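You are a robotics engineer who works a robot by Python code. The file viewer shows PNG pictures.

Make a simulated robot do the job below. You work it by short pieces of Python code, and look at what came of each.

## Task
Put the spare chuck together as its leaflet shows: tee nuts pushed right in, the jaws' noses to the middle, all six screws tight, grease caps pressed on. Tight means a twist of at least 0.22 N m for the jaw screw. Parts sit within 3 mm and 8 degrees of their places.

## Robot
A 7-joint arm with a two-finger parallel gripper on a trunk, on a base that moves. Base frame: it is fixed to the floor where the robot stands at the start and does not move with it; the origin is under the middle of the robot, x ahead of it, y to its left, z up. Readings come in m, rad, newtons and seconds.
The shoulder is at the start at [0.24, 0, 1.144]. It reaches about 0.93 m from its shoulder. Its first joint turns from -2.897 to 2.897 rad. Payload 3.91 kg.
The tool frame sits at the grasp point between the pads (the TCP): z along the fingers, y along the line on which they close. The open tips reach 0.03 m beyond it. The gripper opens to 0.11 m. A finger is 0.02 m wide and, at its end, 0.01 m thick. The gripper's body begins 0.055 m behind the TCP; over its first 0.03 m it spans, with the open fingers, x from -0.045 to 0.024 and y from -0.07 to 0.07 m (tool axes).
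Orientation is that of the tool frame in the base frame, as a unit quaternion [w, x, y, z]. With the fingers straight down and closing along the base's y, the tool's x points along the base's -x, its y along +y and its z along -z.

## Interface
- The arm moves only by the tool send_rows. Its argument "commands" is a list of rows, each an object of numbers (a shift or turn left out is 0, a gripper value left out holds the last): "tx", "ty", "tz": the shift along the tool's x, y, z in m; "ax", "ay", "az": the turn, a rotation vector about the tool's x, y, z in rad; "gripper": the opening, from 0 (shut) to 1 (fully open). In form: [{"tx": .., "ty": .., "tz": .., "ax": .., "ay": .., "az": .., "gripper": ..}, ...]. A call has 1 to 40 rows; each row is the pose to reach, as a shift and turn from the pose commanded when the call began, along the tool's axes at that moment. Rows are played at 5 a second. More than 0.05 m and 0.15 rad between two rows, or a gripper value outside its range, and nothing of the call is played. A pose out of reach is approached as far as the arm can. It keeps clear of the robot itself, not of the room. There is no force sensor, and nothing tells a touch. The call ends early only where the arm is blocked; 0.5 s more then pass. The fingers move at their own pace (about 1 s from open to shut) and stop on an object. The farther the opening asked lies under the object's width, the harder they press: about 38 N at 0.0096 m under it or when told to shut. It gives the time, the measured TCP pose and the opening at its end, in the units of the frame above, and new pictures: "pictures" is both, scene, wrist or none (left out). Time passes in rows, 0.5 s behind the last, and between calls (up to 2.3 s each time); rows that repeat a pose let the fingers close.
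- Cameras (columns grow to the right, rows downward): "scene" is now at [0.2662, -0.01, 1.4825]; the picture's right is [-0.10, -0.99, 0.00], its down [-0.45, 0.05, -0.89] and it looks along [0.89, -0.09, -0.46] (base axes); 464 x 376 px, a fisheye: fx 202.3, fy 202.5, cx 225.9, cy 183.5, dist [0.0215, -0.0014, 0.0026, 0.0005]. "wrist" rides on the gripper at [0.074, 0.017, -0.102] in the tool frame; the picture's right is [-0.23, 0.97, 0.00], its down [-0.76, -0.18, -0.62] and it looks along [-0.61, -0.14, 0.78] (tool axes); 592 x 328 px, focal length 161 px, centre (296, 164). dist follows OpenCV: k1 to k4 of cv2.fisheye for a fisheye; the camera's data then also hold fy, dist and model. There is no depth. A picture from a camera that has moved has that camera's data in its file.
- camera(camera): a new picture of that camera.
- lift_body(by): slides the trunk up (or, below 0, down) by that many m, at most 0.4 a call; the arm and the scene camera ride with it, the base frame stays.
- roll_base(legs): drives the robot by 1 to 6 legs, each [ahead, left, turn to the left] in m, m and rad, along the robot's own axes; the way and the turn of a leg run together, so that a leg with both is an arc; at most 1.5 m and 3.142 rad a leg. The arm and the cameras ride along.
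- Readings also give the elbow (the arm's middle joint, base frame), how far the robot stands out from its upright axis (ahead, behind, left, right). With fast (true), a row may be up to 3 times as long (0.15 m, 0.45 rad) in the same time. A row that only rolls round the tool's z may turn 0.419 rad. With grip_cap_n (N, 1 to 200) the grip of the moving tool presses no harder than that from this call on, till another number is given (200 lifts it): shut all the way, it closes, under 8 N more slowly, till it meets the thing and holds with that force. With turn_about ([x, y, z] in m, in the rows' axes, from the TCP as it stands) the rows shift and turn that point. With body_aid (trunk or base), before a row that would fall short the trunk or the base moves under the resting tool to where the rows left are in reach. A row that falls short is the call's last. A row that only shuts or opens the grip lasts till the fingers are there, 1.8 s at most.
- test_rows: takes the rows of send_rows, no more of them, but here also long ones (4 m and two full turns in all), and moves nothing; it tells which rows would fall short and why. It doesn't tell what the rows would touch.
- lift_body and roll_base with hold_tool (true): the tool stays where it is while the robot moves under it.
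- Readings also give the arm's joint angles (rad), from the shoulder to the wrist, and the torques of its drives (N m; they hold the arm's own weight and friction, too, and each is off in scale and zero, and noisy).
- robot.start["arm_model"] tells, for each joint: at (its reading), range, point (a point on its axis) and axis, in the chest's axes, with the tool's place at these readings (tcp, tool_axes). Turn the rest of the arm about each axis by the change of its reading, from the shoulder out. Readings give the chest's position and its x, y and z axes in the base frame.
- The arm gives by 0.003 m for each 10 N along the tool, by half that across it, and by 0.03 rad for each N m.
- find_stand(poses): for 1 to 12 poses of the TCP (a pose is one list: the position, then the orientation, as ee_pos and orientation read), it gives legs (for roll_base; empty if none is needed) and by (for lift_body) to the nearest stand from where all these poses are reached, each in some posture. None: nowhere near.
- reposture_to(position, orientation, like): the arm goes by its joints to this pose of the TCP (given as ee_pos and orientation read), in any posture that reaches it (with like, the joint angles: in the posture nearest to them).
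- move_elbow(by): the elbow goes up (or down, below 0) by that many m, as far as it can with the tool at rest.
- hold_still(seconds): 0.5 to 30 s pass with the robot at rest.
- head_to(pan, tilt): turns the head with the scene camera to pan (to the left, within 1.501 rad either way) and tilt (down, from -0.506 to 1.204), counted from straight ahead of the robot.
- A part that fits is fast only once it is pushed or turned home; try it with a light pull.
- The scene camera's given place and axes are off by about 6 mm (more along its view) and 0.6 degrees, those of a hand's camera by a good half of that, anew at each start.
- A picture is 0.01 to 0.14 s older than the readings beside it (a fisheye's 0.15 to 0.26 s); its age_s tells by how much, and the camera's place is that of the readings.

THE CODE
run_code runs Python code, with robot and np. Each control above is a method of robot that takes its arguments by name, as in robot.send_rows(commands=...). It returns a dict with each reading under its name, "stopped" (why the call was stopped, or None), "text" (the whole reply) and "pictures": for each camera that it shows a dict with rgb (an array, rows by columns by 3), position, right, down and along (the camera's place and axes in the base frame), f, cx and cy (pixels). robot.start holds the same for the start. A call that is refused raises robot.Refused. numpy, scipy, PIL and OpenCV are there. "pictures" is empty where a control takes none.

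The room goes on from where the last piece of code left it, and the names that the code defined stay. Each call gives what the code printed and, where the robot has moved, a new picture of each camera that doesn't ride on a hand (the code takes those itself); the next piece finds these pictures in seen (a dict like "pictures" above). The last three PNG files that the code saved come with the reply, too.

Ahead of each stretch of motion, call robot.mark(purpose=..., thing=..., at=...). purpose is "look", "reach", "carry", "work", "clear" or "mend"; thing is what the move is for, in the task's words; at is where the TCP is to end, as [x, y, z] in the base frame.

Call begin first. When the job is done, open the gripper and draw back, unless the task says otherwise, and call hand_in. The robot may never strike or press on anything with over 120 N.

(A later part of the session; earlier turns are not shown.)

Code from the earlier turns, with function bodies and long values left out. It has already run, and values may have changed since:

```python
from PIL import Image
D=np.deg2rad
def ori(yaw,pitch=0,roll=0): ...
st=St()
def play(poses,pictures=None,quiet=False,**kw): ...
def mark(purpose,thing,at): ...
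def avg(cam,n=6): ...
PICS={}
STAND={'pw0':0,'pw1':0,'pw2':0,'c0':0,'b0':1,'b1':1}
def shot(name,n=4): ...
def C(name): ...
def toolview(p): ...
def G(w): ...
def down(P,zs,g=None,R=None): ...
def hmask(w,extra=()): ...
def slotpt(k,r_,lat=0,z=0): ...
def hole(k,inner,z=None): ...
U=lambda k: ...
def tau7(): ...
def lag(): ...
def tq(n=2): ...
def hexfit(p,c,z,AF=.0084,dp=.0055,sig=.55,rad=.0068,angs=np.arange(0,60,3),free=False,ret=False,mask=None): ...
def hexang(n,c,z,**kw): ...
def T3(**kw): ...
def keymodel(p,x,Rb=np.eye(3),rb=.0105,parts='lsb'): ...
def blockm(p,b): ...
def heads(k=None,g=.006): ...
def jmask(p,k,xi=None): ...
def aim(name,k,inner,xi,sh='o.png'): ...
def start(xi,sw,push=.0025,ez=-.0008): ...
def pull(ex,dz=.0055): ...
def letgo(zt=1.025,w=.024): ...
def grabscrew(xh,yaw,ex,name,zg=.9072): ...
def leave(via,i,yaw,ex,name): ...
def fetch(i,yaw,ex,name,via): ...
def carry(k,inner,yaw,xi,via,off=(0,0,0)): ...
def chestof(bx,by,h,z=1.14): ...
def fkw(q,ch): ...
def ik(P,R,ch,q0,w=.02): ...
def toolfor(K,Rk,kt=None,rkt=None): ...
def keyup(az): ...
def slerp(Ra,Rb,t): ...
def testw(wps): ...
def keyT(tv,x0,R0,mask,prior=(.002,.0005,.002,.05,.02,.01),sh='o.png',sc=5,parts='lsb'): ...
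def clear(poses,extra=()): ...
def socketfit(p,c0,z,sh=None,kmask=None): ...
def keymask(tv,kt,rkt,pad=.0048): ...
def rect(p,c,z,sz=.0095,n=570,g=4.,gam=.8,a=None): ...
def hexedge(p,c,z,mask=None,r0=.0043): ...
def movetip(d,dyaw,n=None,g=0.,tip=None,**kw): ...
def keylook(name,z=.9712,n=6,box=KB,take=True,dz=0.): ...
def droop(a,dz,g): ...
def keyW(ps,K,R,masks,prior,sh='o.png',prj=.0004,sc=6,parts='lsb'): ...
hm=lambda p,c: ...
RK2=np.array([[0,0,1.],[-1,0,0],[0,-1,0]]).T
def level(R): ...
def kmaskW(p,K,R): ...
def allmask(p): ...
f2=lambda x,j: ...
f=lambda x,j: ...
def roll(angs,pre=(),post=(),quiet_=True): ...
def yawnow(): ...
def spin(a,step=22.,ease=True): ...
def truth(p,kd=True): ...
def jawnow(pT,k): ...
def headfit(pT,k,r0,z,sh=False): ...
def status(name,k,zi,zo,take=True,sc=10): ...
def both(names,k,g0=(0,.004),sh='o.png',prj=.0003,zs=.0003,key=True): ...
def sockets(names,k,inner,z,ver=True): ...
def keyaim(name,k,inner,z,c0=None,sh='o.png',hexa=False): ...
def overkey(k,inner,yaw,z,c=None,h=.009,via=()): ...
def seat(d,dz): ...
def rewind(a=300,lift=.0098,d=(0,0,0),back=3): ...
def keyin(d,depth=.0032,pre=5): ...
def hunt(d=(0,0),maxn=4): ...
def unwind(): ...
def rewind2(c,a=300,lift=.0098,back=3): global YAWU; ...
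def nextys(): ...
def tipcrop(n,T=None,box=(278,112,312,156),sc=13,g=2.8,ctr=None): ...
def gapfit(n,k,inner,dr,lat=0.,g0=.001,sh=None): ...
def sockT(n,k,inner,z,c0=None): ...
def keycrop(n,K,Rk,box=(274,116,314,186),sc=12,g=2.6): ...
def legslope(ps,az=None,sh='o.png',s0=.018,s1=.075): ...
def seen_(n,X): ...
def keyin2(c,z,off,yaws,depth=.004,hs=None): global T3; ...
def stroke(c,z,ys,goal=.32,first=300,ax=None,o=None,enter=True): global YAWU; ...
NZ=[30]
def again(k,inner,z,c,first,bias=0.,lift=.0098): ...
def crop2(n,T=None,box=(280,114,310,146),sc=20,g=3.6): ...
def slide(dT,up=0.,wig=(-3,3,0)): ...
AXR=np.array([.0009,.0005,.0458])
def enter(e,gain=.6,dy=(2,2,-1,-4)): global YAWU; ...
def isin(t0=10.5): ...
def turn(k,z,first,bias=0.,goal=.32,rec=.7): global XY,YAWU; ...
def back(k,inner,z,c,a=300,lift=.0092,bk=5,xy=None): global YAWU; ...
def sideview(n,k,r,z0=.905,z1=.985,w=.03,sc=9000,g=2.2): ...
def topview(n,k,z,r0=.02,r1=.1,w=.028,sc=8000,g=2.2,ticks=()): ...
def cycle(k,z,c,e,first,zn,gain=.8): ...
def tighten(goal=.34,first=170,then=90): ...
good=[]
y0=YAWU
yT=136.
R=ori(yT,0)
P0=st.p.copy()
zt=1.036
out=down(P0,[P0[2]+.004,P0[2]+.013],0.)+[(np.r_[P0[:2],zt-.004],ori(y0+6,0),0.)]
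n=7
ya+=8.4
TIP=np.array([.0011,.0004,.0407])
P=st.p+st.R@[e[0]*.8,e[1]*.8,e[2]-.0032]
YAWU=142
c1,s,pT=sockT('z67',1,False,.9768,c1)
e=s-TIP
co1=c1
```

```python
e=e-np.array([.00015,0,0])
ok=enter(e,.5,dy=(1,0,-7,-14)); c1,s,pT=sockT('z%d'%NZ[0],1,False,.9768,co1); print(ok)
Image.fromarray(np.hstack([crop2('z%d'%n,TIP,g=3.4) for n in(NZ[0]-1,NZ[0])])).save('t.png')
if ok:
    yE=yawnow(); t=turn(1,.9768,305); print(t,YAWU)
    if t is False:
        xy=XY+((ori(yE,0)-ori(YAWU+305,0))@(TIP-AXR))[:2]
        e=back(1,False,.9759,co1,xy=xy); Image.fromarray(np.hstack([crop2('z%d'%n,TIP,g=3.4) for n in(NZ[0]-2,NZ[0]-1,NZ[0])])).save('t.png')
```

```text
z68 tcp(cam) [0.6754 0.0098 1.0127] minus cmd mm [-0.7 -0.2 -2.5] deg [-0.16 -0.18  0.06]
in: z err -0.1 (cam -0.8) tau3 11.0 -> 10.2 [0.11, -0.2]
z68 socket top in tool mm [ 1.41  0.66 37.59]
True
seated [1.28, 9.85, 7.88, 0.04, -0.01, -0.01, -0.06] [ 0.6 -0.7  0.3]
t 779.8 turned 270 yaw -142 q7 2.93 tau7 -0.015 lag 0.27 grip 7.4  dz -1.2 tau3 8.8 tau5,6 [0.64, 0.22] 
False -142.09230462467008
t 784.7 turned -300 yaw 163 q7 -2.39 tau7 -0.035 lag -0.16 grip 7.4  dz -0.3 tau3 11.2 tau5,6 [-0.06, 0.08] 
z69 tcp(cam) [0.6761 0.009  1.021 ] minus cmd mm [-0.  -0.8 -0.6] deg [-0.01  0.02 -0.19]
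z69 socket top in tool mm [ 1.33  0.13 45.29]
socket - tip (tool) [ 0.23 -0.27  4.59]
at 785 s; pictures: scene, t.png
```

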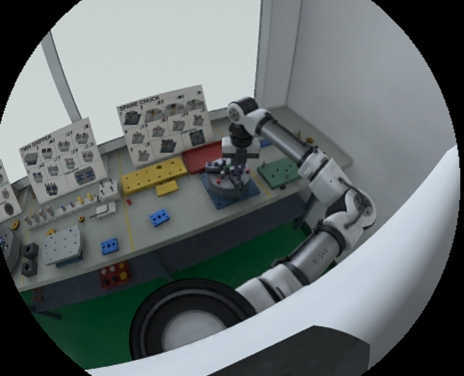

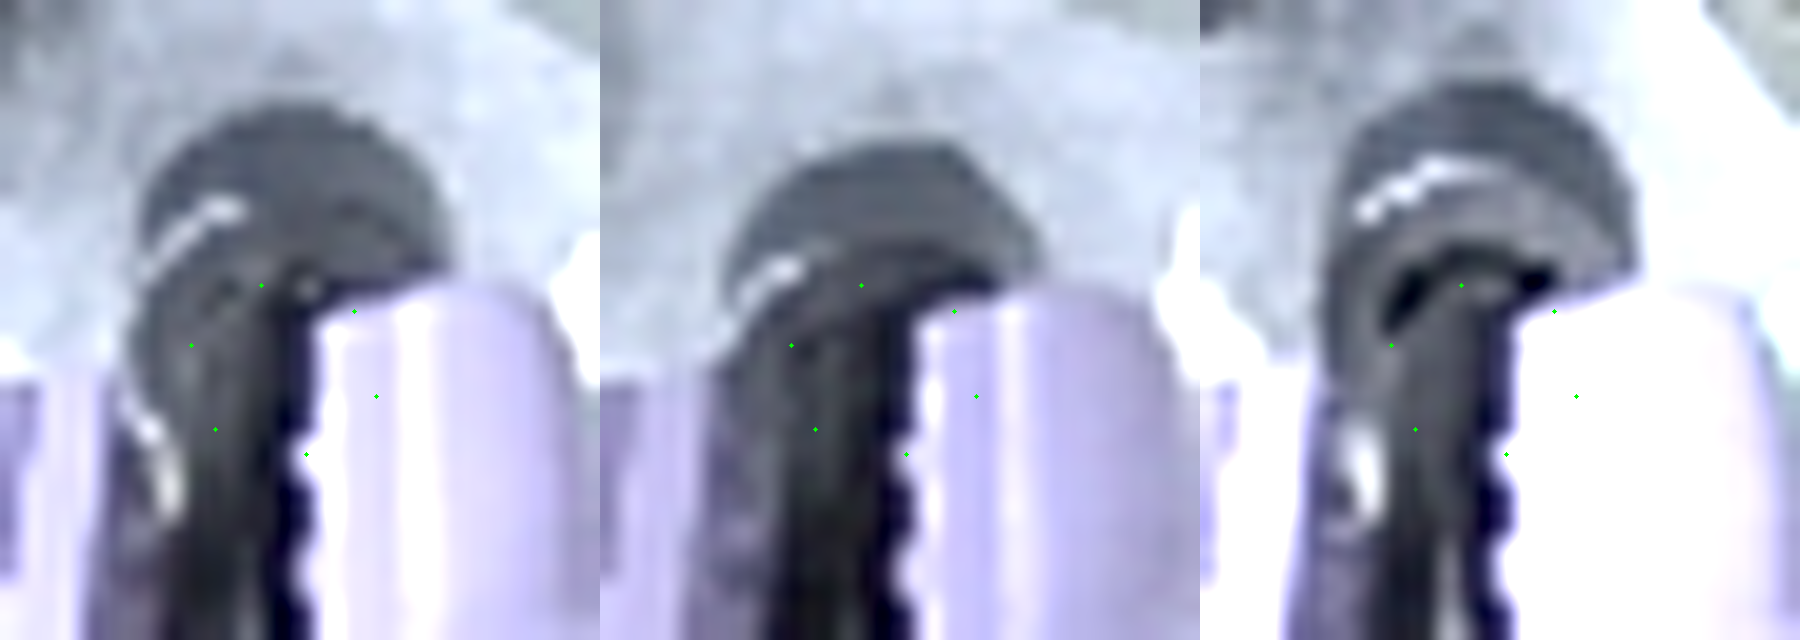

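```python
e=e+TIP; TIP=np.array([.0013,.0005,.0407]); e=e-TIP; FLOOR=.0355
t,e=cycle(1,.9759,co1,e,305,.9749,gain=.5)
if t is False and tau7()<.1: t,e=cycle(1,.9749,co1,e,305,.9739,gain=.5)
```

```text
z70 tcp(cam) [0.6763 0.0101 1.0135] minus cmd mm [ 0.1  0.1 -0.2] deg [0.   0.04 0.12]
in: z err -0.4 (cam 0.2) tau3 11.2 -> 10.7 [0.44, 0.81]
z70 socket top in tool mm [ 0.74  0.45 38.03]
seated [-1.73, 10.53, 10.42, 0.5, 0.45, 0.89, -0.02] [ 0.3 -0.4  1. ]
t 790.2 turned 301 yaw -142 q7 2.93 tau7 0.045 lag -0.01 grip 7.4  dz -1.2 tau3 11.6 tau5,6 [0.55, 0.89] 
False -142.18162596591773
t 795.2 turned -300 yaw 163 q7 -2.39 tau7 -0.005 lag 0.05 grip 7.4  dz -0.4 tau3 11.3 tau5,6 [0.12, -0.12] 
z71 tcp(cam) [0.6753 0.0101 1.0212] minus cmd mm [-0.9  0.  -0.1] deg [-0.01  0.1   0.13]
z71 socket top in tool mm [ 1.74  0.48 46.09]
socket - tip (tool) [ 0.44 -0.02  5.39]
z72 tcp(cam) [0.6766 0.0102 1.0115] minus cmd mm [ 0.2  0.3 -1.1] deg [-0.06  0.01  0.12]
in: z err -0.1 (cam -0.5) tau3 11.3 -> 11.0 [0.07, 0.1]
z72 socket top in tool mm [ 0.96  0.49 37.26]
seated [0.4, 11.2, 10.78, -0.03, -0.03, 0.23, -0.06] [-0.  -0.8  0.5]
t 800.4 turned 301 yaw -142 q7 2.93 tau7 -0.005 lag 0.22 grip 7.4  dz 0.5 tau3 11.0 tau5,6 [-0.04, 0.78] 
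False -142.15635574813916
t 805.6 turned -300 yaw 163 q7 -2.39 tau7 0.005 lag 0.02 grip 7.4  dz -0.1 tau3 11.3 tau5,6 [0.04, -0.05] 
z73 tcp(cam) [0.6763 0.0098 1.0186] minus cmd mm [-0.1 -0.1 -1.7] deg [-0.27  0.1   0.06]
z73 socket top in tool mm [ 0.85  0.58 45.73]
socket - tip (tool) [-0.45  0.08  5.03]
at 806 s; pictures: scene, t.png
```

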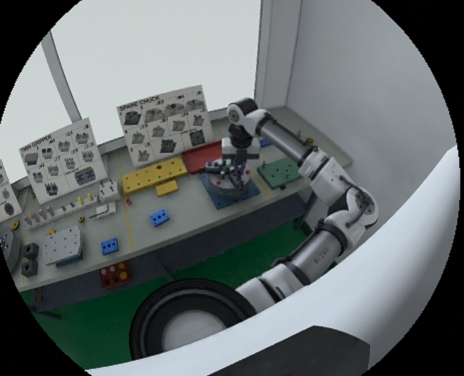

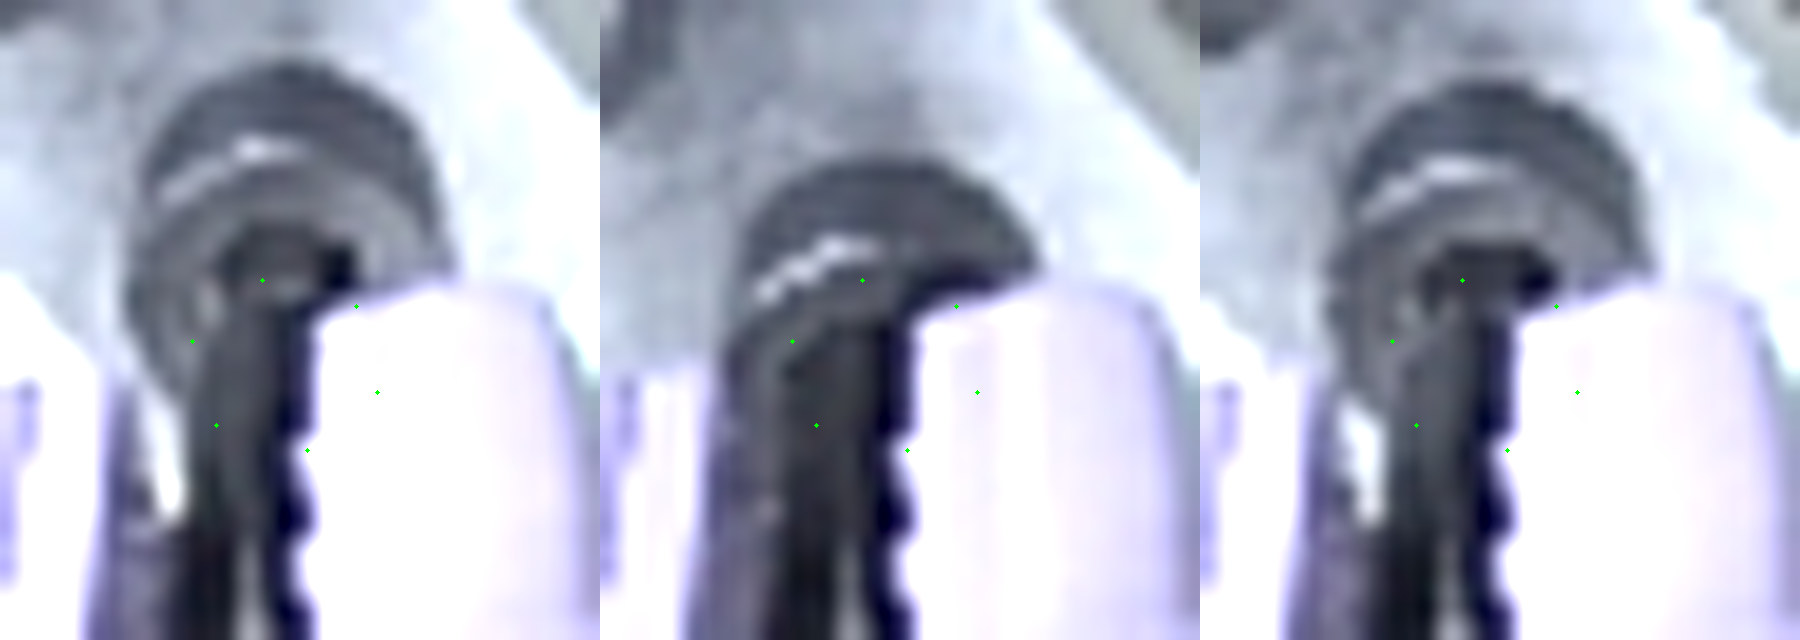

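```python
for n,g in(('z66',.0055),('z69',.0046),('z71',.0036),('z73',.0026)):
    try: gapfit(n,1,False,.0119,0.,g)
    except Exception as ex: print(n,'no fit')
for n,g in(('z57',.005),('z61',.003),('z63',.002),('z65',.0005)):
    try: gapfit(n,2,False,.0133,0.,g)
    except Exception as ex: print(n,'no fit')
e=e+TIP; TIP=np.array([.0009,.0005,.0407]); e=e-TIP
t,e=cycle(1,.9739,co1,e,130,.9729,gain=.5)
```

```text
z66 yaw 136 jaw [61.96 -0.41] gap [5.95 0.15 0.06]
z69 yaw 163 jaw [62.93 -0.49] gap [ 4.59 -0.01 -0.04]
z71 yaw 163 jaw [62.79 -0.21] gap [ 3.49 -0.06 -0.08]
z73 yaw 163 jaw [62.55 -0.59] gap [2.68 0.03 0.02]
z57 yaw 146 jaw [61.94  0.59] gap [ 4.53  0.02 -0.27]
z61 yaw 147 jaw [61.67 -0.21] gap [ 1.34  0.02 -0.09]
z63 yaw 148 jaw [61.63 -0.16] gap [-0.11  0.02 -0.15]
z65 yaw -151 jaw [61.05 -0.  ] gap [ 0.66  0.14 -0.07]
z74 tcp(cam) [0.6771 0.0101 1.0117] minus cmd mm [ 0.8  0.2 -0.2] deg [-0.02 -0.14  0.15]
in: z err -0.2 (cam -0.1) tau3 11.3 -> 11.5 [-0.01, 0.15]
z74 socket top in tool mm [ 0.46  0.34 37.97]
seated [-1.33, 10.78, 10.56, 0.4, 0.34, 0.58, -0.05] [ 0.7 -1.4 -0.6]
t 809.0 turned 130 yaw 29 q7 -0.04 tau7 0.025 lag -0.35 grip 7.4  dz -1.3 tau3 11.4 tau5,6 [0.53, 0.61] 
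t 810.6 turned 90 yaw -61 q7 1.52 tau7 0.035 lag -0.28 grip 7.4  dz -1.7 tau3 11.8 tau5,6 [-0.38, 0.83] 
t 811.9 turned 81 yaw -142 q7 2.93 tau7 -0.025 lag -0.36 grip 7.4  dz -0.9 tau3 12.5 tau5,6 [-0.01, 0.05] 
False -141.82881330255904
t 816.3 turned -300 yaw 163 q7 -2.40 tau7 0.005 lag 0.15 grip 7.4  dz -1.1 tau3 11.4 tau5,6 [0.11, -0.1] 
z75 tcp(cam) [0.6775 0.0103 1.0184] minus cmd mm [ 1.1  0.4 -0.9] deg [ 0.03 -0.12  0.21]
z75 socket top in tool mm [ 1.11  1.   45.91]
socket - tip (tool) [0.21 0.5  5.21]
at 816 s; pictures: scene, t.png
```

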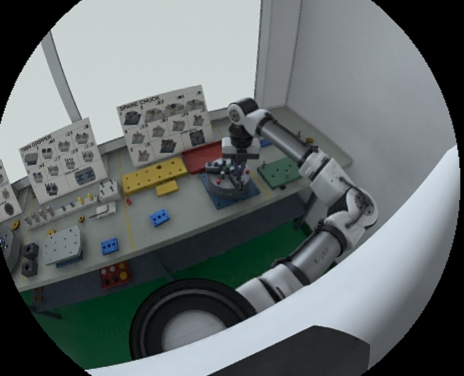

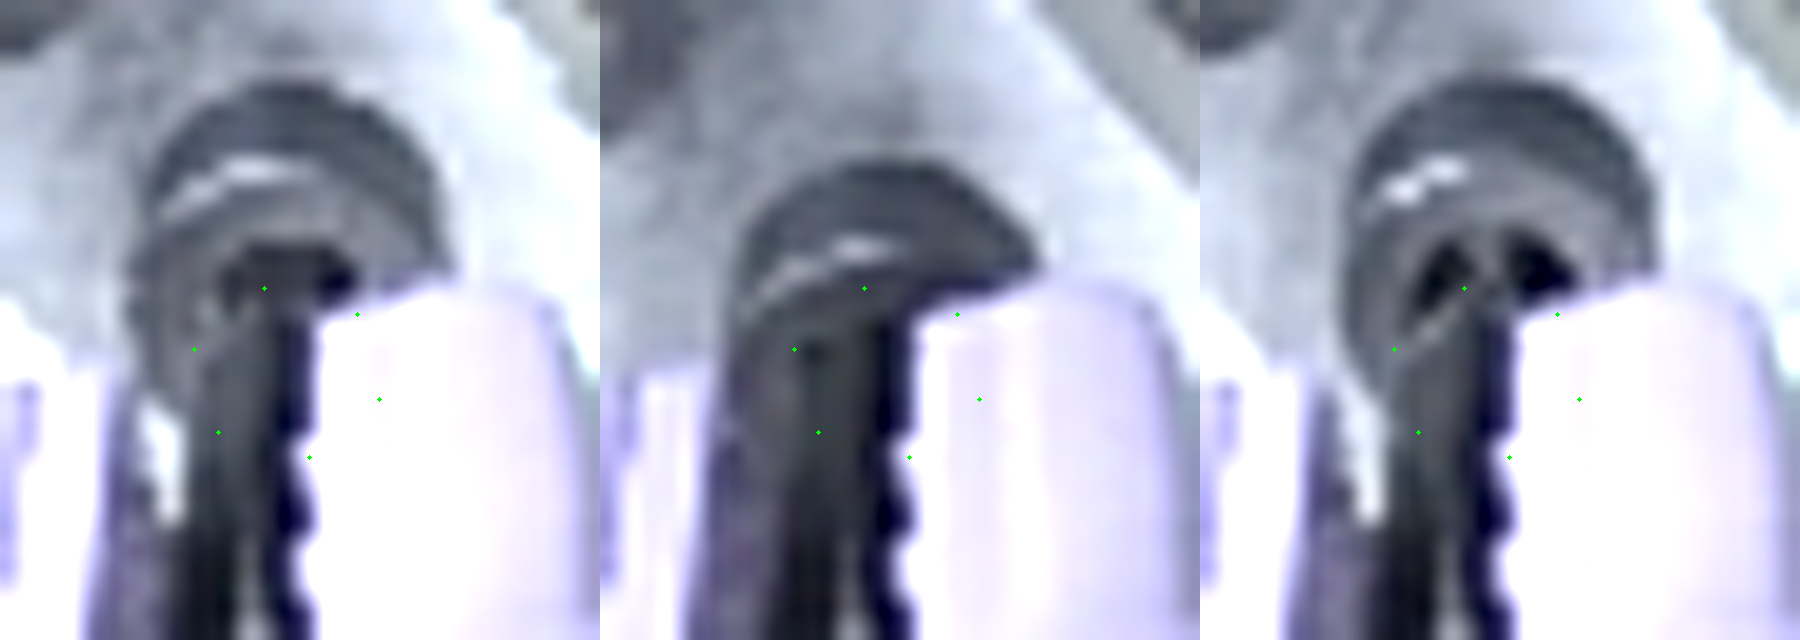

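```python
e=e+TIP; TIP=np.array([.0006,.00045,.0407]); e=e-TIP
t,e=cycle(1,.9729,co1,e,120,.9719,gain=.6)
```

```text
z76 tcp(cam) [0.6772 0.0101 1.0099] minus cmd mm [ 0.7  0.6 -0.9] deg [-0.02 -0.2   0.24]
in: z err 0.0 (cam -0.2) tau3 11.4 -> 11.3 [0.07, 0.01]
z76 socket top in tool mm [ 0.64  0.32 37.7 ]
seated [0.69, 11.11, 10.71, 0.02, 0.0, 0.09, -0.06] [ 0.3 -0.5 -0.5]
t 819.8 turned 120 yaw 39 q7 -0.23 tau7 0.055 lag -0.27 grip 7.4  dz -0.8 tau3 11.4 tau5,6 [0.6, 0.92] 
t 821.3 turned 90 yaw -51 q7 1.33 tau7 0.205 lag 0.26 grip 7.4  dz -0.6 tau3 9.3 tau5,6 [0.5, 0.22] 
t 822.4 turned 45 yaw -96 q7 2.11 tau7 0.355 lag 0.88 grip 7.6  dz -0.7 tau3 8.9 tau5,6 [0.33, 0.22] 
True -95.828813302559
at 822 s; pictures: scene
```

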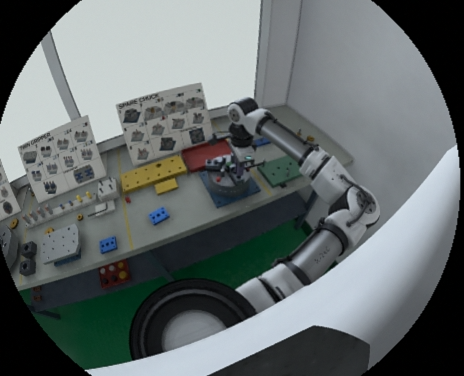

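```python
mark('work','screw',st.p+[0,0,-.002])
r=play([(st.p,ori(-90,0),0.),(st.p+[0,0,-.001],ori(-85,0),0.),(st.p+[0,0,-.0024],ori(-83.5,0),0.)],quiet=True); YAWU=-83.5
print(r['joint torques'],r['grip_width'],np.round((r['ee_pos']-st.p)*1e3,1))
shot('z77',8); NZ[0]=77; c1,s,pT=sockT('z77',1,False,.9717,co1); print(pT['tcp'],pT['tcp']-st.p)
oi=sockets(['z66','z69','z71','z73','z75','z77','z49'],1,True,.9717)
x=both(['z66','z75','z77'],1,(.0005,.0005),sh=None) if False else None
Image.fromarray(np.hstack([rect(o[3],o[0],.9717,n=260,a=o[1] if o[1]==o[1] else None) for o in oi])).save('o.png')
```

```text
[-0.63, 9.69, 8.38, 0.21, 0.24, 0.16, -0.05] 0.0073 [ 0.6  0.4 -0.3]
z77 tcp(cam) [0.6764 0.0088 1.0061] minus cmd mm [ 0.  -0.8 -0.6] deg [ 0.15  0.12 -0.35]
z77 socket top in tool mm [ 1.18  0.49 34.26]
[0.677  0.0075 1.006 ] [ 0.0006 -0.0021 -0.0007]
z66 1 inner r,lat [49.48  0.24] hex 39.9 conf 0.11
z69 1 inner r,lat [49.86 -0.09] hex 42.5 conf 0.07
z71 1 inner r,lat [49.76  0.2 ] hex 40.6 conf 0.09
z73 1 inner r,lat [49.82 -0.18] hex 37.5 conf 0.09
z75 1 inner r,lat [49.67 -0.07] hex 32.2 conf 0.09
z77 1 inner r,lat [49.79  0.56] hex 45.5 conf 0.14
z49 1 inner r,lat [49.46  0.14] hex 42.1 conf 0.07
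at 823 s; pictures: scene, o.png
```

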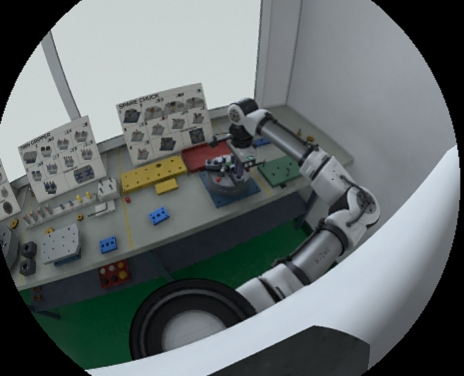

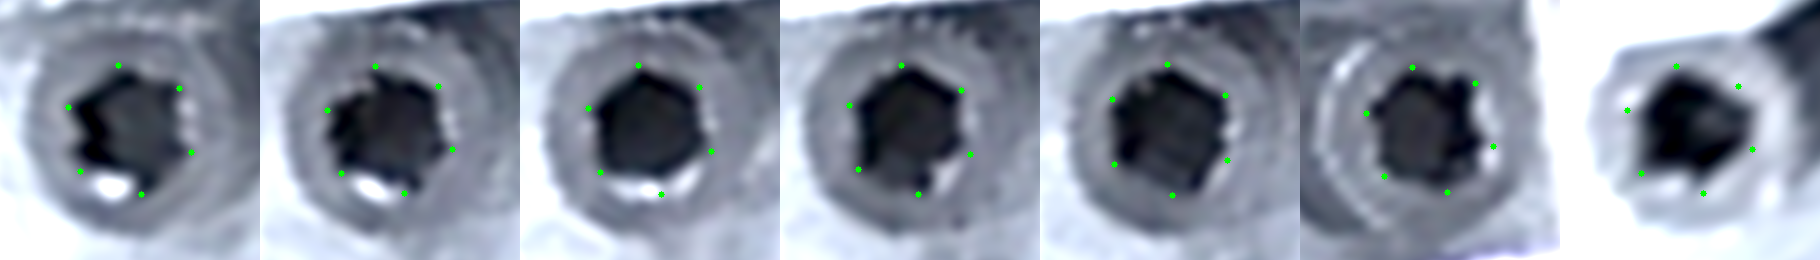

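```python
y=-83.5; PIV=np.array([.0016,.0005,.0445]); o=np.array([.0006,-.0015,-.0007]); cs=np.r_[c1,.9717-.003]
Rg=ori(y,-3.6); Pg=cs-Rg@PIV-o; g=G(.0125); print((Pg-st.p)*1e3)
mark('reach','hex key',Pg)
P0,R0=st.p+[0,0,.0008],st.R.copy()
r=play([(P0,R0,g)],quiet=True); print(r['grip_width'])
r=play([(P0+(Pg-P0)*t,slerp(R0,Rg,t),g) for t in(.5,1.)],quiet=True); print(r['joint torques'],r['grip_width'])
p=shot('z78',8); NZ[0]=78; c,s,pT=sockT('z78',1,False,.9717,co1); print(pT['tcp'],pT['tcp']-st.p)
tv=toolview(C('z78'))
x,Rk=keyT(tv,np.array([.0016,.0005,.0162]),RK2,hmask(.0125),prior=(.001,.001,.0003,.03,.02,.1),sh='t.png',sc=7)
legslope(avg('scene',12),y,'k.png')
```

```text
[ 0.3387 -3.7021  7.0117]
0.0122
[0.3, 11.28, 11.08, -0.15, 0.19, 0.06, -0.08] 0.0122
z78 tcp(cam) [0.6774 0.0044 1.013 ] minus cmd mm [ 0.7 -1.5 -0.7] deg [0.01 0.14 0.18]
z78 socket top in tool mm [ 1.58  0.34 41.23]
[0.6775 0.0051 1.0127] [ 0.0009 -0.0008 -0.001 ]
fit [2.29, 0.53, 16.23, 12.81, 12.35, 50.83] 
  sd [0.53, 0.42, 0.3, 16.21, 17.23, 21.3] n [14] rms 0.93
tip in tool [ 2.69  0.14 47.53] turn deg [0.73 0.71 2.91]
[16.   0.  -4.  -9.  -5.5 -3.5 -3.  -3.  -3.5 -4.  -4.5 -5.5 -6.  -7.
 -8.5 -8. ]
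slope deg -10.6  at corner 5.0 mm
at 826 s; pictures: scene, t.png, k.png
```

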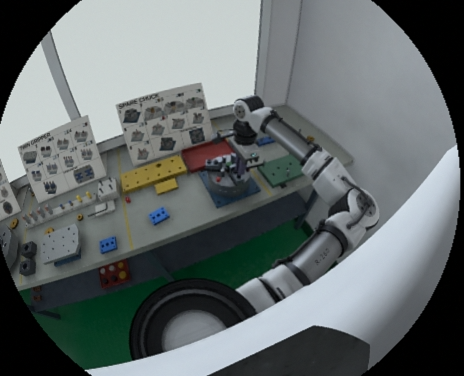

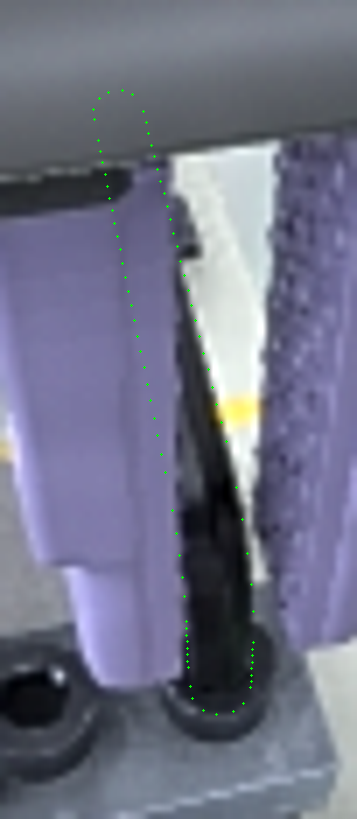

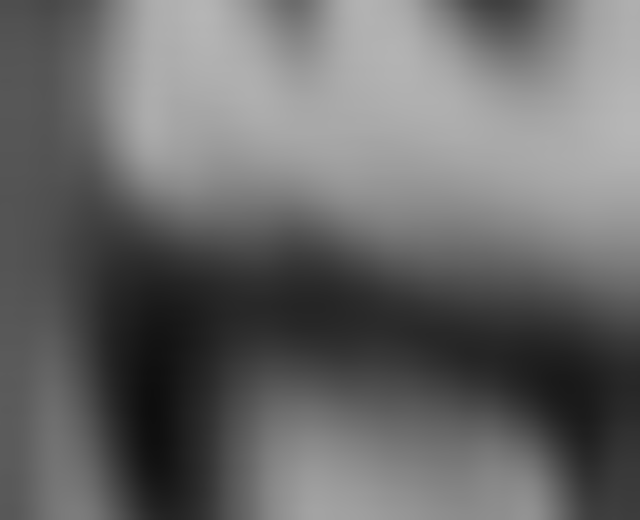

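```python
r=play([(st.p,st.R,0.)],quiet=True); print(r['joint torques'],r['grip_width'])
shot('z79',5); NZ[0]=79; c,s,pT=sockT('z79',1,False,.9717,co1)
TIP=np.array([(s[0]+.00158)/2-.0002,(s[1]+.00034)/2,.0472]); print(TIP)
o=pT['tcp']-st.p; ci1=slotpt(1,.0497,.0001)[:2]
T0=st.p+st.R@TIP; T1=np.r_[ci1,.9717+.004]-np.array([.0007,-.0004,-.0008]); out=[]
mark('carry','hex key',T1-ori(-48,0)@TIP-[0,0,.009])
for T,yy,pp in((T0+[0,0,.004],-83.5,-2),(T0+[0,0,.011],-83,0),(T0*.85+T1*.15+[0,0,.0125],-76,0),(T0*.5+T1*.5+[0,0,.009],-68,0),(T0*.15+T1*.85+[0,0,.005],-60,0),(T1+[0,0,.0015],-52,0),(T1,-47,0)):
    R=ori(yy,pp); out.append((T-R@TIP,R,0.))
print([round((P+R@TIP)[2],4) for P,R,g in out])
r=play(out); YAWU=-47
shot('z80',8); NZ[0]=80
c1,s,pT=sockT('z80',1,True,.9717,ci1); e=s-TIP; print(e*1e3,pT['tcp']-st.p)
Image.fromarray(np.hstack([crop2(n,TIP,g=3.2) for n in('z79','z80')])).save('t.png')
```

```text
[0.66, 11.83, 11.02, -0.34, 0.05, -0.02, -0.07] 0.0072
z79 tcp(cam) [0.6774 0.0046 1.0131] minus cmd mm [ 0.8 -1.3 -0.6] deg [0.01 0.15 0.15]
z79 socket top in tool mm [ 1.39  0.16 41.22]
[0.0013 0.0002 0.0472]
[np.float64(0.9707), np.float64(0.9777), np.float64(0.9807), np.float64(0.9806), np.float64(0.98), np.float64(0.978), np.float64(0.9765)]
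t 828.5 pos [0.7025 0.0115 1.0231] err mm [ 0.6 -0.1 -0.6] rot err deg [-0.05 -0.11 -0.03] grip 0.0071 stopped None
   q [1.428, 1.569, -1.389, 1.731, 1.597, -1.749, 1.257] tau [-0.55, 11.63, 10.79, -0.46, 0.01, -0.09, -0.04] elbow [0.3639, -0.1025, 1.1626]
z80 tcp(cam) [0.7021 0.011  1.0235] minus cmd mm [ 0.2 -0.6 -0.2] deg [ 0.02 -0.18 -0.11]
z80 socket top in tool mm [ 2.27  0.11 50.91]
[ 0.9781 -0.1402  3.7061] [ 0.0012 -0.0011 -0.0011]
at 829 s; pictures: scene, t.png
```

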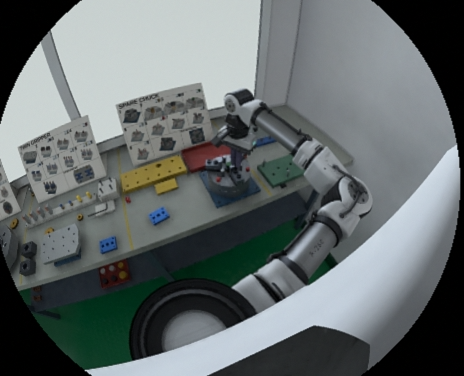

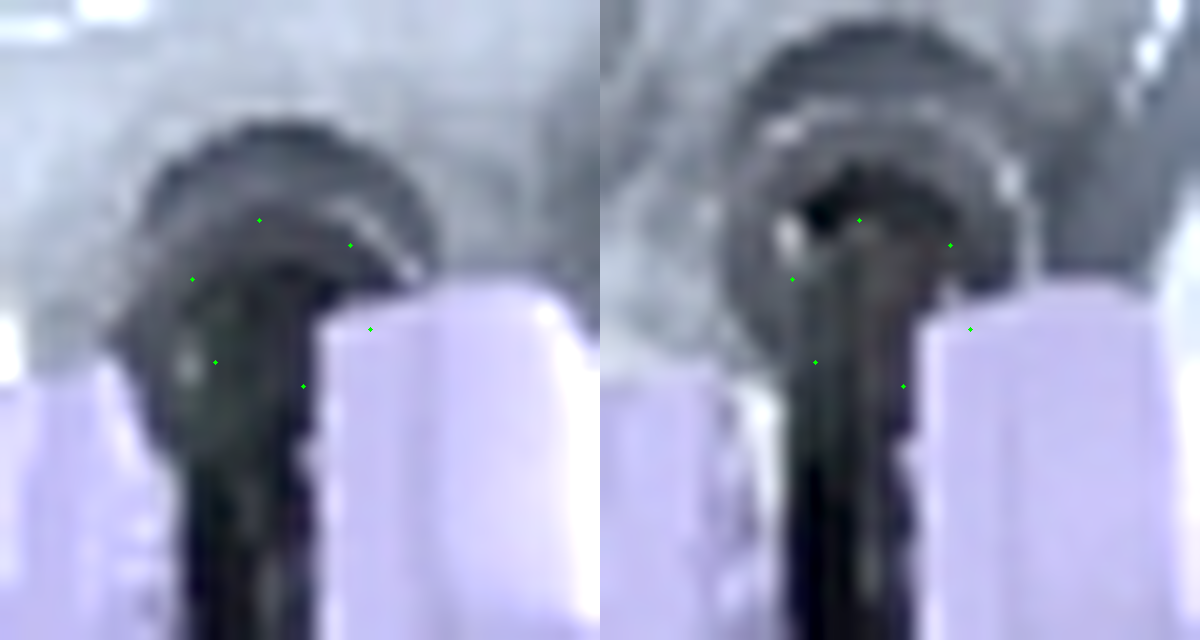

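```python
ok=enter(e,.85,dy=(2,2,-2,-5)); c1,s,pT=sockT('z%d'%NZ[0],1,True,.9717,ci1); print(ok,YAWU,tau7())
Image.fromarray(np.hstack([crop2('z%d'%n,TIP,g=3.4) for n in(NZ[0]-1,NZ[0])])).save('t.png')
```

```text
z81 tcp(cam) [0.7033 0.0123 1.0155] minus cmd mm [ 2.1  0.1 -1.2] deg [0.09 0.   0.01]
in: z err -0.1 (cam -1.3) tau3 10.8 -> 10.8 [0.22, -0.3]
z81 socket top in tool mm [ 1.18  0.05 43.67]
True -52 0.035
at 830 s; pictures: scene, t.png
```

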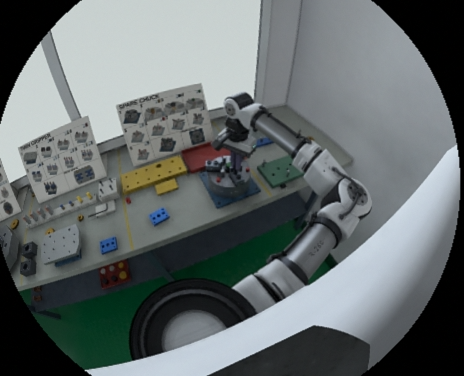

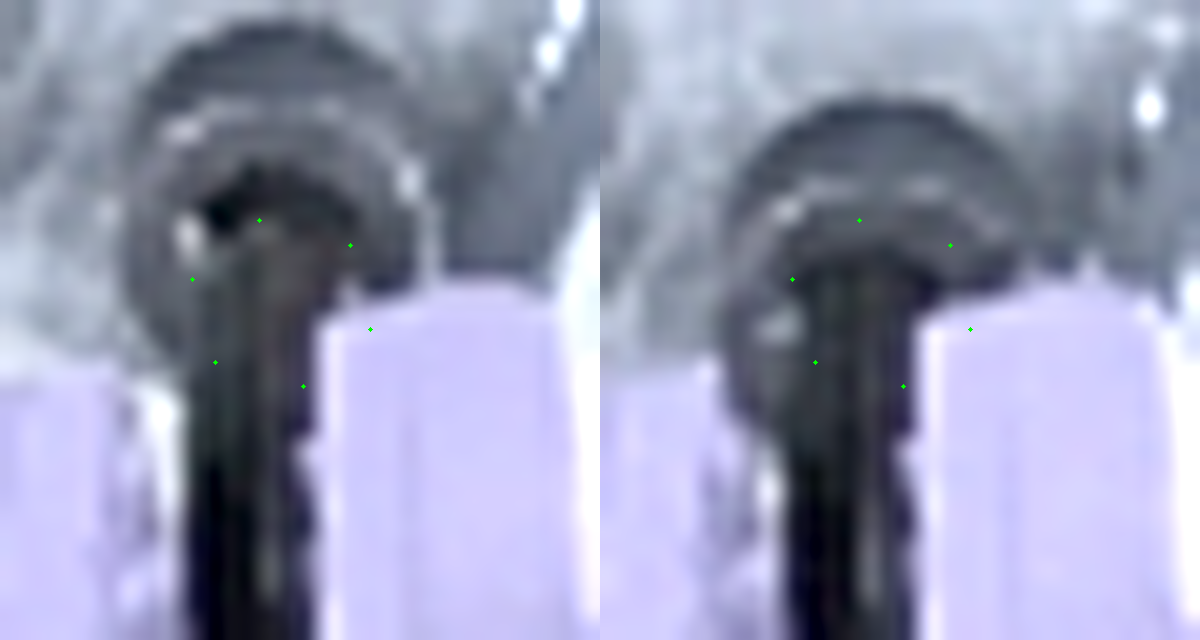

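```python
r=seat((0,0),.0023); print(r['joint torques'],np.round((r['ee_pos']-st.p)*1e3,1))
roll([4,8])
for i in range(3):
    if tau7()<.3 and st.r['grip_width']<.0079: roll([3,6])
YAWU=yawnow()
```

```text
[0.44, 10.47, 8.85, -0.12, 0.11, 0.0, -0.03] [ 0.6 -1.2  2.1]
t 830.8 turned 8 yaw -60 q7 1.48 tau7 0.215 lag 0.51 grip 7.2  dz 1.9 tau3 8.9 tau5,6 [0.41, 0.35] 
t 831.5 turned 6 yaw -66 q7 1.58 tau7 0.285 lag 0.65 grip 7.2  dz 1.9 tau3 9.4 tau5,6 [0.29, 0.53] 
t 832.2 turned 6 yaw -72 q7 1.67 tau7 0.375 lag 0.96 grip 7.4  dz 1.9 tau3 9.1 tau5,6 [0.23, 0.19]
at 832 s; pictures: scene
```

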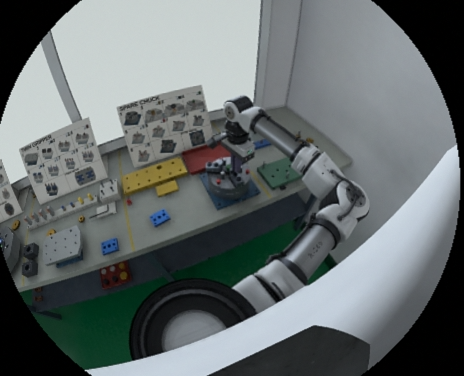

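```python
mark('work','screw',st.p)
for i in range(3):
    roll([-2,-4])
    if tau7()<.03: break
YAWU=yawnow()
shot('z82',8); NZ[0]=82; c1,s,pT=sockT('z82',1,True,.9717,ci1); print(pT['tcp'],pT['tcp']-st.p)
```

```text
t 832.9 turned -4 yaw -68 q7 1.62 tau7 0.005 lag -0.24 grip 7.3  dz 1.3 tau3 12.0 tau5,6 [0.29, 0.52] 
z82 tcp(cam) [0.7021 0.0116 1.015 ] minus cmd mm [ 0.8 -0.5  0.6] deg [ 0.11  0.24 -0.23]
z82 socket top in tool mm [ 1.43  0.71 43.37]
[0.7022 0.0105 1.0151] [ 0.001  -0.0016  0.0007]
at 833 s; pictures: scene
```

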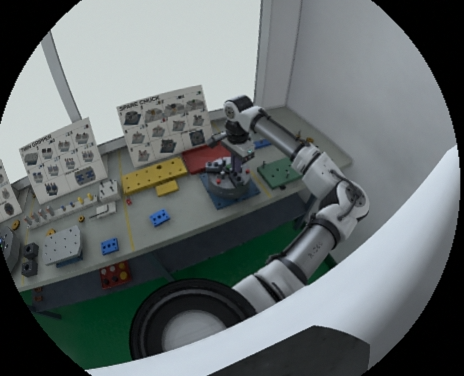

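```python
def hexviews(k,inner,first,z=.9717,dmax=.2,nmax=9):
    good=[]
    for n in list(PICS.keys()):
        if n[0]=='z' and n[1:].isdigit() and int(n[1:])>=first:
            X=hole(k,inner,z); a=[seen_(n,X+d_) for d_ in([0,0,0],[.006,0,0],[-.006,0,0],[0,.006,0],[0,-.006,0])]
            if all(b[0] for b in a) and a[0][1]<dmax and np.linalg.norm(PICS[n]['tcp'][:2]-X[:2])>.012: good.append((round(a[0][1],3),n))
    good.sort(); out=[]
    for g_ in good[:nmax]:
        try: out+=sockets([g_[1]],k,inner,z)
        except Exception as ex: print(g_,'no fit')
    a=np.array([o[1] for o in out]); w=np.array([o[2] for o in out]); ok=np.isfinite(a)&np.isfinite(w)
    print('mean',(np.rad2deg(np.angle((w[ok]*np.exp(1j*D(a[ok]*6))).sum()))/6)%60); return out
o2=hexviews(2,True,49); o0=hexviews(0,True,15)
Image.fromarray(np.vstack([np.hstack([rect(o[3],o[0],.9717,n=200,a=o[1] if o[1]==o[1] else None) for o in (oo_*9)[:9]]) for oo_ in(o2,o0)])).save('o.png')
```

```text
z68 2 inner r,lat [50.33  0.5 ] hex 25.2 conf 0.13
z66 2 inner r,lat [50.66  0.56] hex nan conf 0.00
z77 2 inner r,lat [50.51  0.21] hex 10.5 conf 0.12
z78 2 inner r,lat [50.43 -0.16] hex 23.6 conf 0.07
z79 2 inner r,lat [50.57 -0.3 ] hex 23.6 conf 0.06
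z82 2 inner r,lat [50.37  0.21] hex 11.4 conf 0.07
mean 18.801507901023175
z48 0 inner r,lat [48.85  0.13] hex 31.9 conf 0.31
z77 0 inner r,lat [49.12  0.24] hex 34.4 conf 0.17
z82 0 inner r,lat [49.65  0.47] hex 30.2 conf 0.18
z78 0 inner r,lat [49.36  0.26] hex 34.8 conf 0.16
z79 0 inner r,lat [49.39  0.25] hex 32.0 conf 0.12
z76 0 inner r,lat [49.75  0.65] hex 34.3 conf 0.02
z21 0 inner r,lat [50.91 -0.35] hex 33.4 conf 0.03
z19 0 inner r,lat [50.04 -0.08] hex 20.8 conf 0.02
z72 0 inner r,lat [49.67  0.39] hex 38.1 conf 0.05
mean 32.680309681108255
at 833 s; pictures: o.png
```

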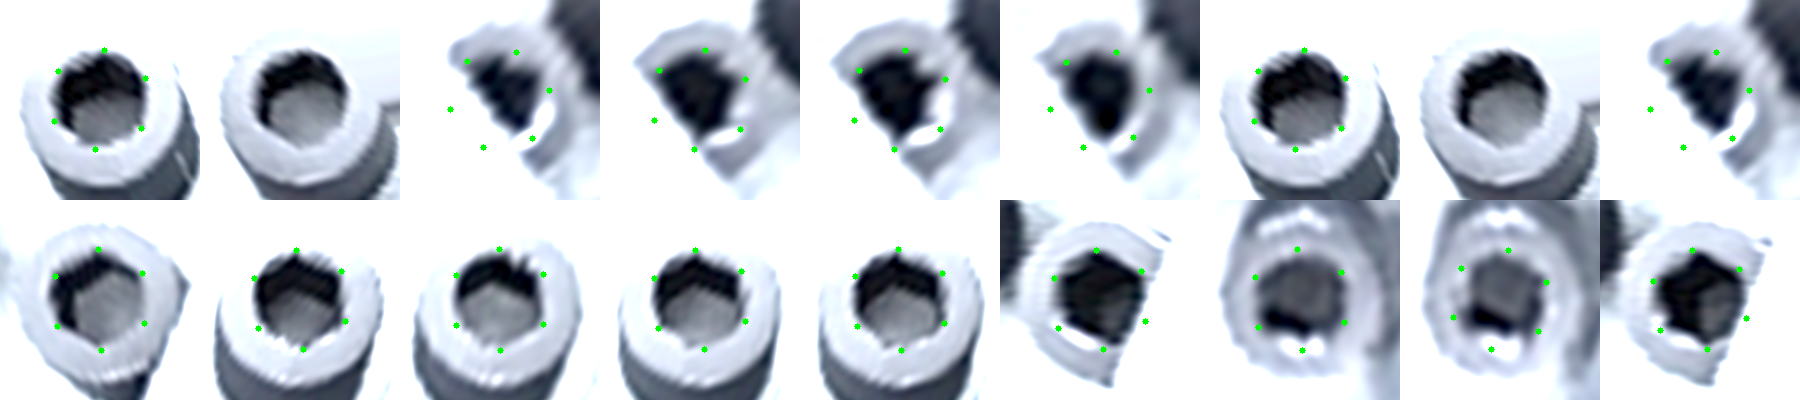

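```python
def hop(k,inner,c,yT,z=.9717,h=.004,o=(.0005,.0005,-.0008),zt=.990):
    "key out, over the noses, to just above another socket; then look"
    global YAWU
    y0=YAWU; T0=st.p+st.R@TIP; T1=np.r_[c,z+h]-np.array(o); mark('carry','hex key',T1-ori(yT,0)@TIP-[0,0,h+.005])
    n=max(5,int(np.ceil((abs(yT-y0)-3)/8.3))-2); W=[(T0+[0,0,.003],y0+2),(T0+[0,0,.011],y0+3)]; ys=np.linspace(y0+3,yT,n+3)
    W.append((np.r_[T0[:2],zt],ys[1]))
    for i in range(1,n+1):
        t=i/n; s=t*t*(3-2*t); W.append((np.r_[T0[:2]+(T1[:2]-T0[:2])*s,zt if i<n else (zt*2+T1[2])/3],ys[i+1]))
    W.append((T1,yT))
    r=play([(T-ori(y,0)@TIP,ori(y,0),0.) for T,y in W]); YAWU=yT
    NZ[0]+=1; n='z%d'%NZ[0]; shot(n,8); c1,s,pT=sockT(n,k,inner,z,c); e=s-TIP; print('socket - tip',np.round(e*1e3,2),pT['tcp']-st.p)
    Image.fromarray(np.hstack([crop2(m,TIP,g=3.6) for m in('z80',n)])).save('t.png'); return e
TIP=np.array([.0013,.0003,.0472]); ci2=slotpt(2,.0506,.0001)[:2]
e=hop(2,True,ci2,57,o=(.0012,.0009,-.0008))
```

```text
t 837.3 pos [ 0.7826 -0.0213  1.0232] err mm [ 0.9  0.1 -0.5] rot err deg [-0.05  0.1  -0.38] grip 0.0073 stopped None
   q [1.23, 1.571, -1.407, 1.351, 1.536, -1.733, -0.745] tau [0.89, 13.89, 10.42, 0.35, -0.01, 0.12, -0.05] elbow [0.4311, -0.0696, 1.1747]
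z83 tcp(cam) [ 0.784  -0.0203  1.0227] minus cmd mm [ 2.3  1.1 -1. ] deg [-0.08  0.16 -0.27]
z83 socket top in tool mm [ 1.79  0.07 51.68]
socket - tip [ 0.49 -0.23  4.48] [ 0.0018  0.0013 -0.0003]
at 837 s; pictures: scene, t.png
```

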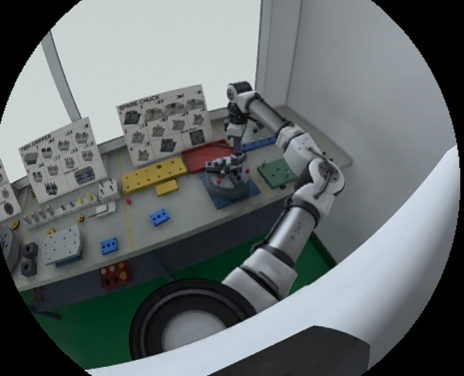

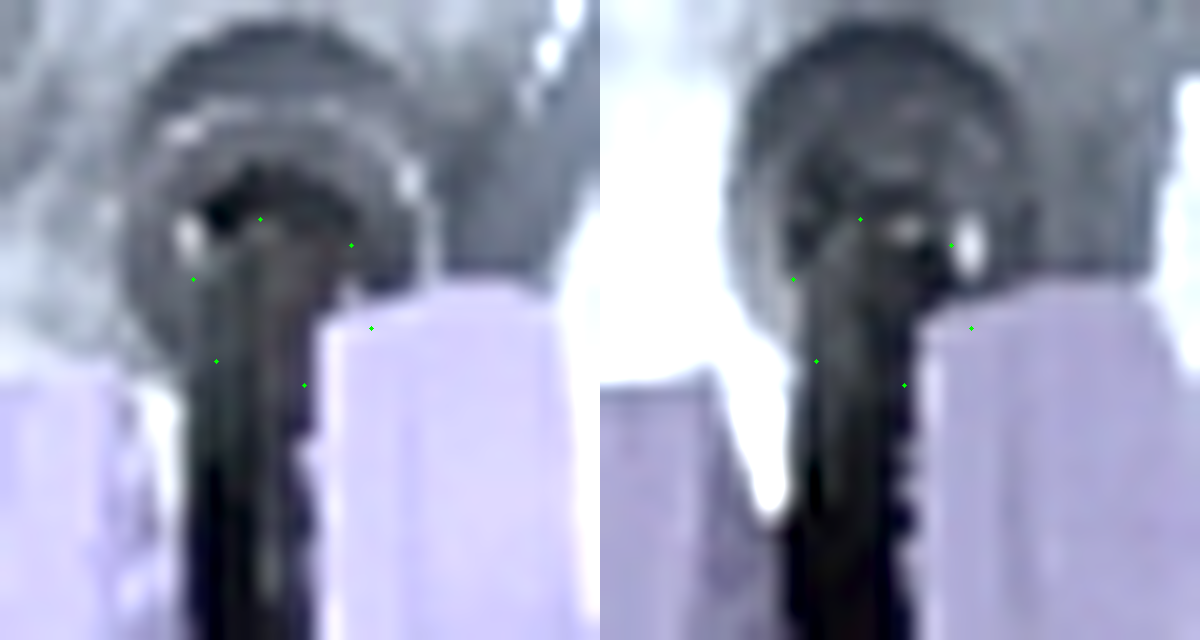

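```python
e=e+TIP; TIP=np.array([.0014,.0005,.0472]); e=e-TIP
def nudge(goal=.34,dz=.0012):
    global YAWU
    y0=yawnow(); r=seat((0,0),dz); print(r['joint torques'],np.round((r['ee_pos']-st.p)*1e3,1))
    roll([5,10])
    for i in range(6):
        t=tau7()
        if t>=goal or st.r['grip_width']>.008: break
        a=float(np.clip((goal+.025-t)/.011,5,20)); roll([a*.5,a])
    YAWU+=yawnow()-y0
ok=enter(e,.7,dy=(2,2,-3,-8)); c1,s,pT=sockT('z%d'%NZ[0],2,True,.9717,ci2); print(ok,YAWU,tau7())
Image.fromarray(np.hstack([crop2('z%d'%n,TIP,g=3.8) for n in(NZ[0]-1,NZ[0])])).save('t.png')
if ok and s[2]<.0452: nudge()
```

```text
z84 tcp(cam) [ 0.7835 -0.0213  1.0146] minus cmd mm [ 1.7  0.5 -1.3] deg [-0.22 -0.27  0.68]
in: z err 1.6 (cam -0.1) tau3 10.4 -> 9.5 [0.42, -0.61]
z84 socket top in tool mm [ 1.49  0.61 44.15]
False 49 0.245
at 838 s; pictures: scene, t.png
```

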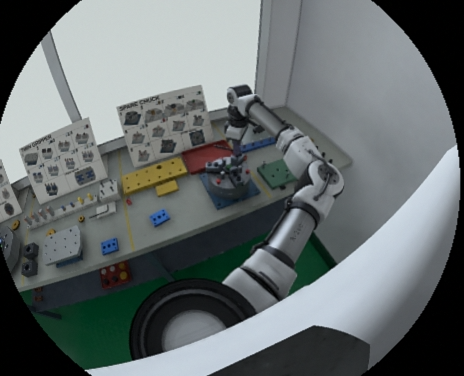

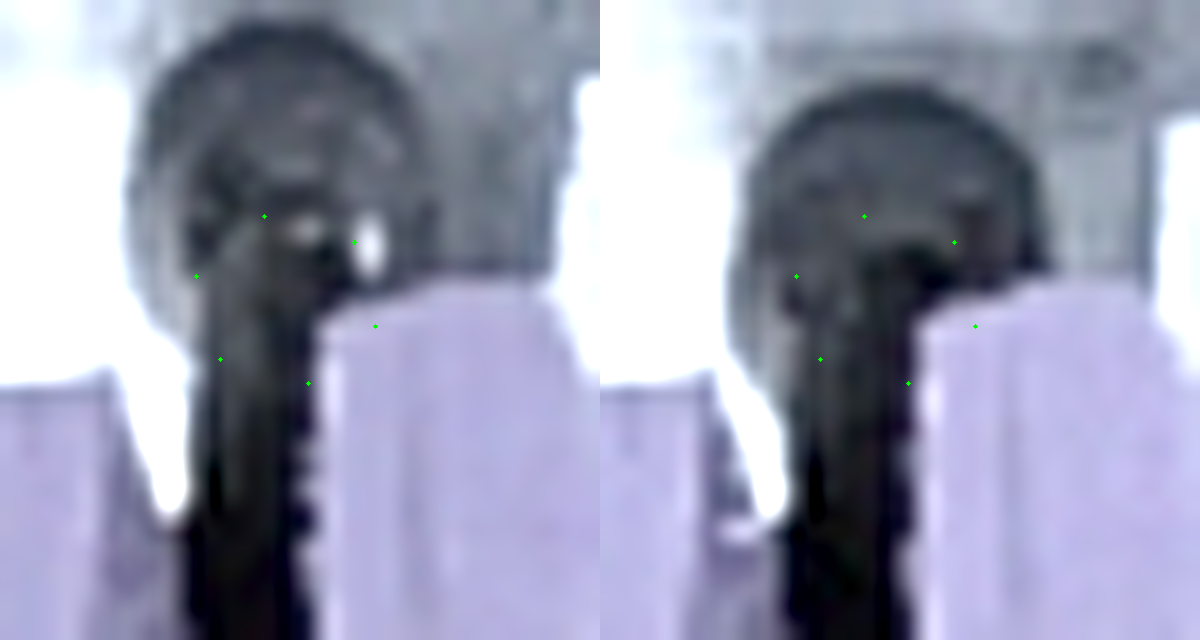

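```python
mark('work','screw',st.p+[0,0,-.0018])
r=play([(st.p,ori(53,0),0.),(st.p+[0,0,-.0018],ori(55,0),0.)],quiet=True); print(r['joint torques'],np.round((r['ee_pos']-st.p)*1e3,1))
roll([5,10])
for i in range(6):
    t=tau7()
    if t>=.34 or st.r['grip_width']>.008: break
    a=float(np.clip((.365-t)/.011,5,20)); roll([a*.5,a])
YAWU=yawnow()
```

```text
[0.69, 13.39, 10.28, 0.62, 0.34, -0.65, -0.05] [ 1.2 -0.4 -0.2]
t 839.8 turned 10 yaw 45 q7 -0.55 tau7 0.245 lag 0.65 grip 7.3  dz -0.2 tau3 10.3 tau5,6 [0.5, -0.99] 
t 840.5 turned 11 yaw 34 q7 -0.36 tau7 0.405 lag 0.60 grip 8.0  dz -0.2 tau3 11.0 tau5,6 [0.1, -0.03]
at 840 s; pictures: scene
```

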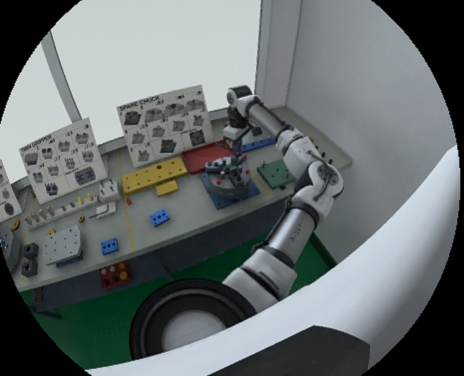

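```python
mark('clear','hex key',st.p+[0,0,.02]); roll([-5,-10])
if tau7()>.09 or st.r['grip_width']>.0076: roll([-4])
YAWU=yawnow()
def hop(k,inner,c,yT,z=.9717,h=.004,o=(.0005,.0005,-.0008),zt=.990):
    "key out, over the noses, to just above another socket; then look"
    global YAWU
    y0=YAWU; T0=st.p+st.R@TIP; T1=np.r_[c,z+h]-np.array(o); mark('carry','hex key',T1-ori(yT,0)@TIP-[0,0,h+.005])
    n=max(5,int(np.ceil(abs(yT-y0)/8.3))-2); W=[(T0+[0,0,.003],y0),(T0+[0,0,.011],y0)]; ys=np.linspace(y0,yT,n+3)
    W.append((np.r_[T0[:2],zt],ys[1]))
    for i in range(1,n+1):
        t=i/n; s=t*t*(3-2*t); W.append((np.r_[T0[:2]+(T1[:2]-T0[:2])*s,zt if i<n else (zt*2+T1[2])/3],ys[i+1]))
    W.append((T1,yT))
    r=play([(T-ori(y,0)@TIP,ori(y,0),0.) for T,y in W]); YAWU=yT
    NZ[0]+=1; n='z%d'%NZ[0]; shot(n,8); c1,s,pT=sockT(n,k,inner,z,c); e=s-TIP; print('socket - tip',np.round(e*1e3,2),pT['tcp']-st.p)
    Image.fromarray(np.hstack([crop2(m,TIP,g=3.6) for m in('z80','z83',n)])).save('t.png'); return e
ci0=slotpt(0,.0496,.0002)[:2]
e=hop(0,True,ci0,-55,o=(.0003,-.0009,-.0008))
```

```text
t 841.2 turned -10 yaw 44 q7 -0.52 tau7 0.005 lag -0.15 grip 7.2  dz 0.6 tau3 10.9 tau5,6 [0.17, -0.08] 
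t 844.4 pos [0.7708 0.0644 1.0234] err mm [ 0.6  0.3 -0.3] rot err deg [-0.05  0.15  0.23] grip 0.0072 stopped None
   q [1.197, 1.566, -1.403, 1.546, 1.562, -1.742, 1.433] tau [1.07, 13.26, 11.42, 0.0, 0.15, -0.08, -0.08] elbow [0.4399, -0.0667, 1.1672]
z85 tcp(cam) [0.7709 0.0639 1.0225] minus cmd mm [ 0.7 -0.2 -1.2] deg [-0.02  0.12  0.18]
z85 socket top in tool mm [ 1.21  0.55 50.56]
socket - tip [-0.19  0.05  3.36] [ 0.0001 -0.001  -0.0014]
at 844 s; pictures: scene, t.png
```

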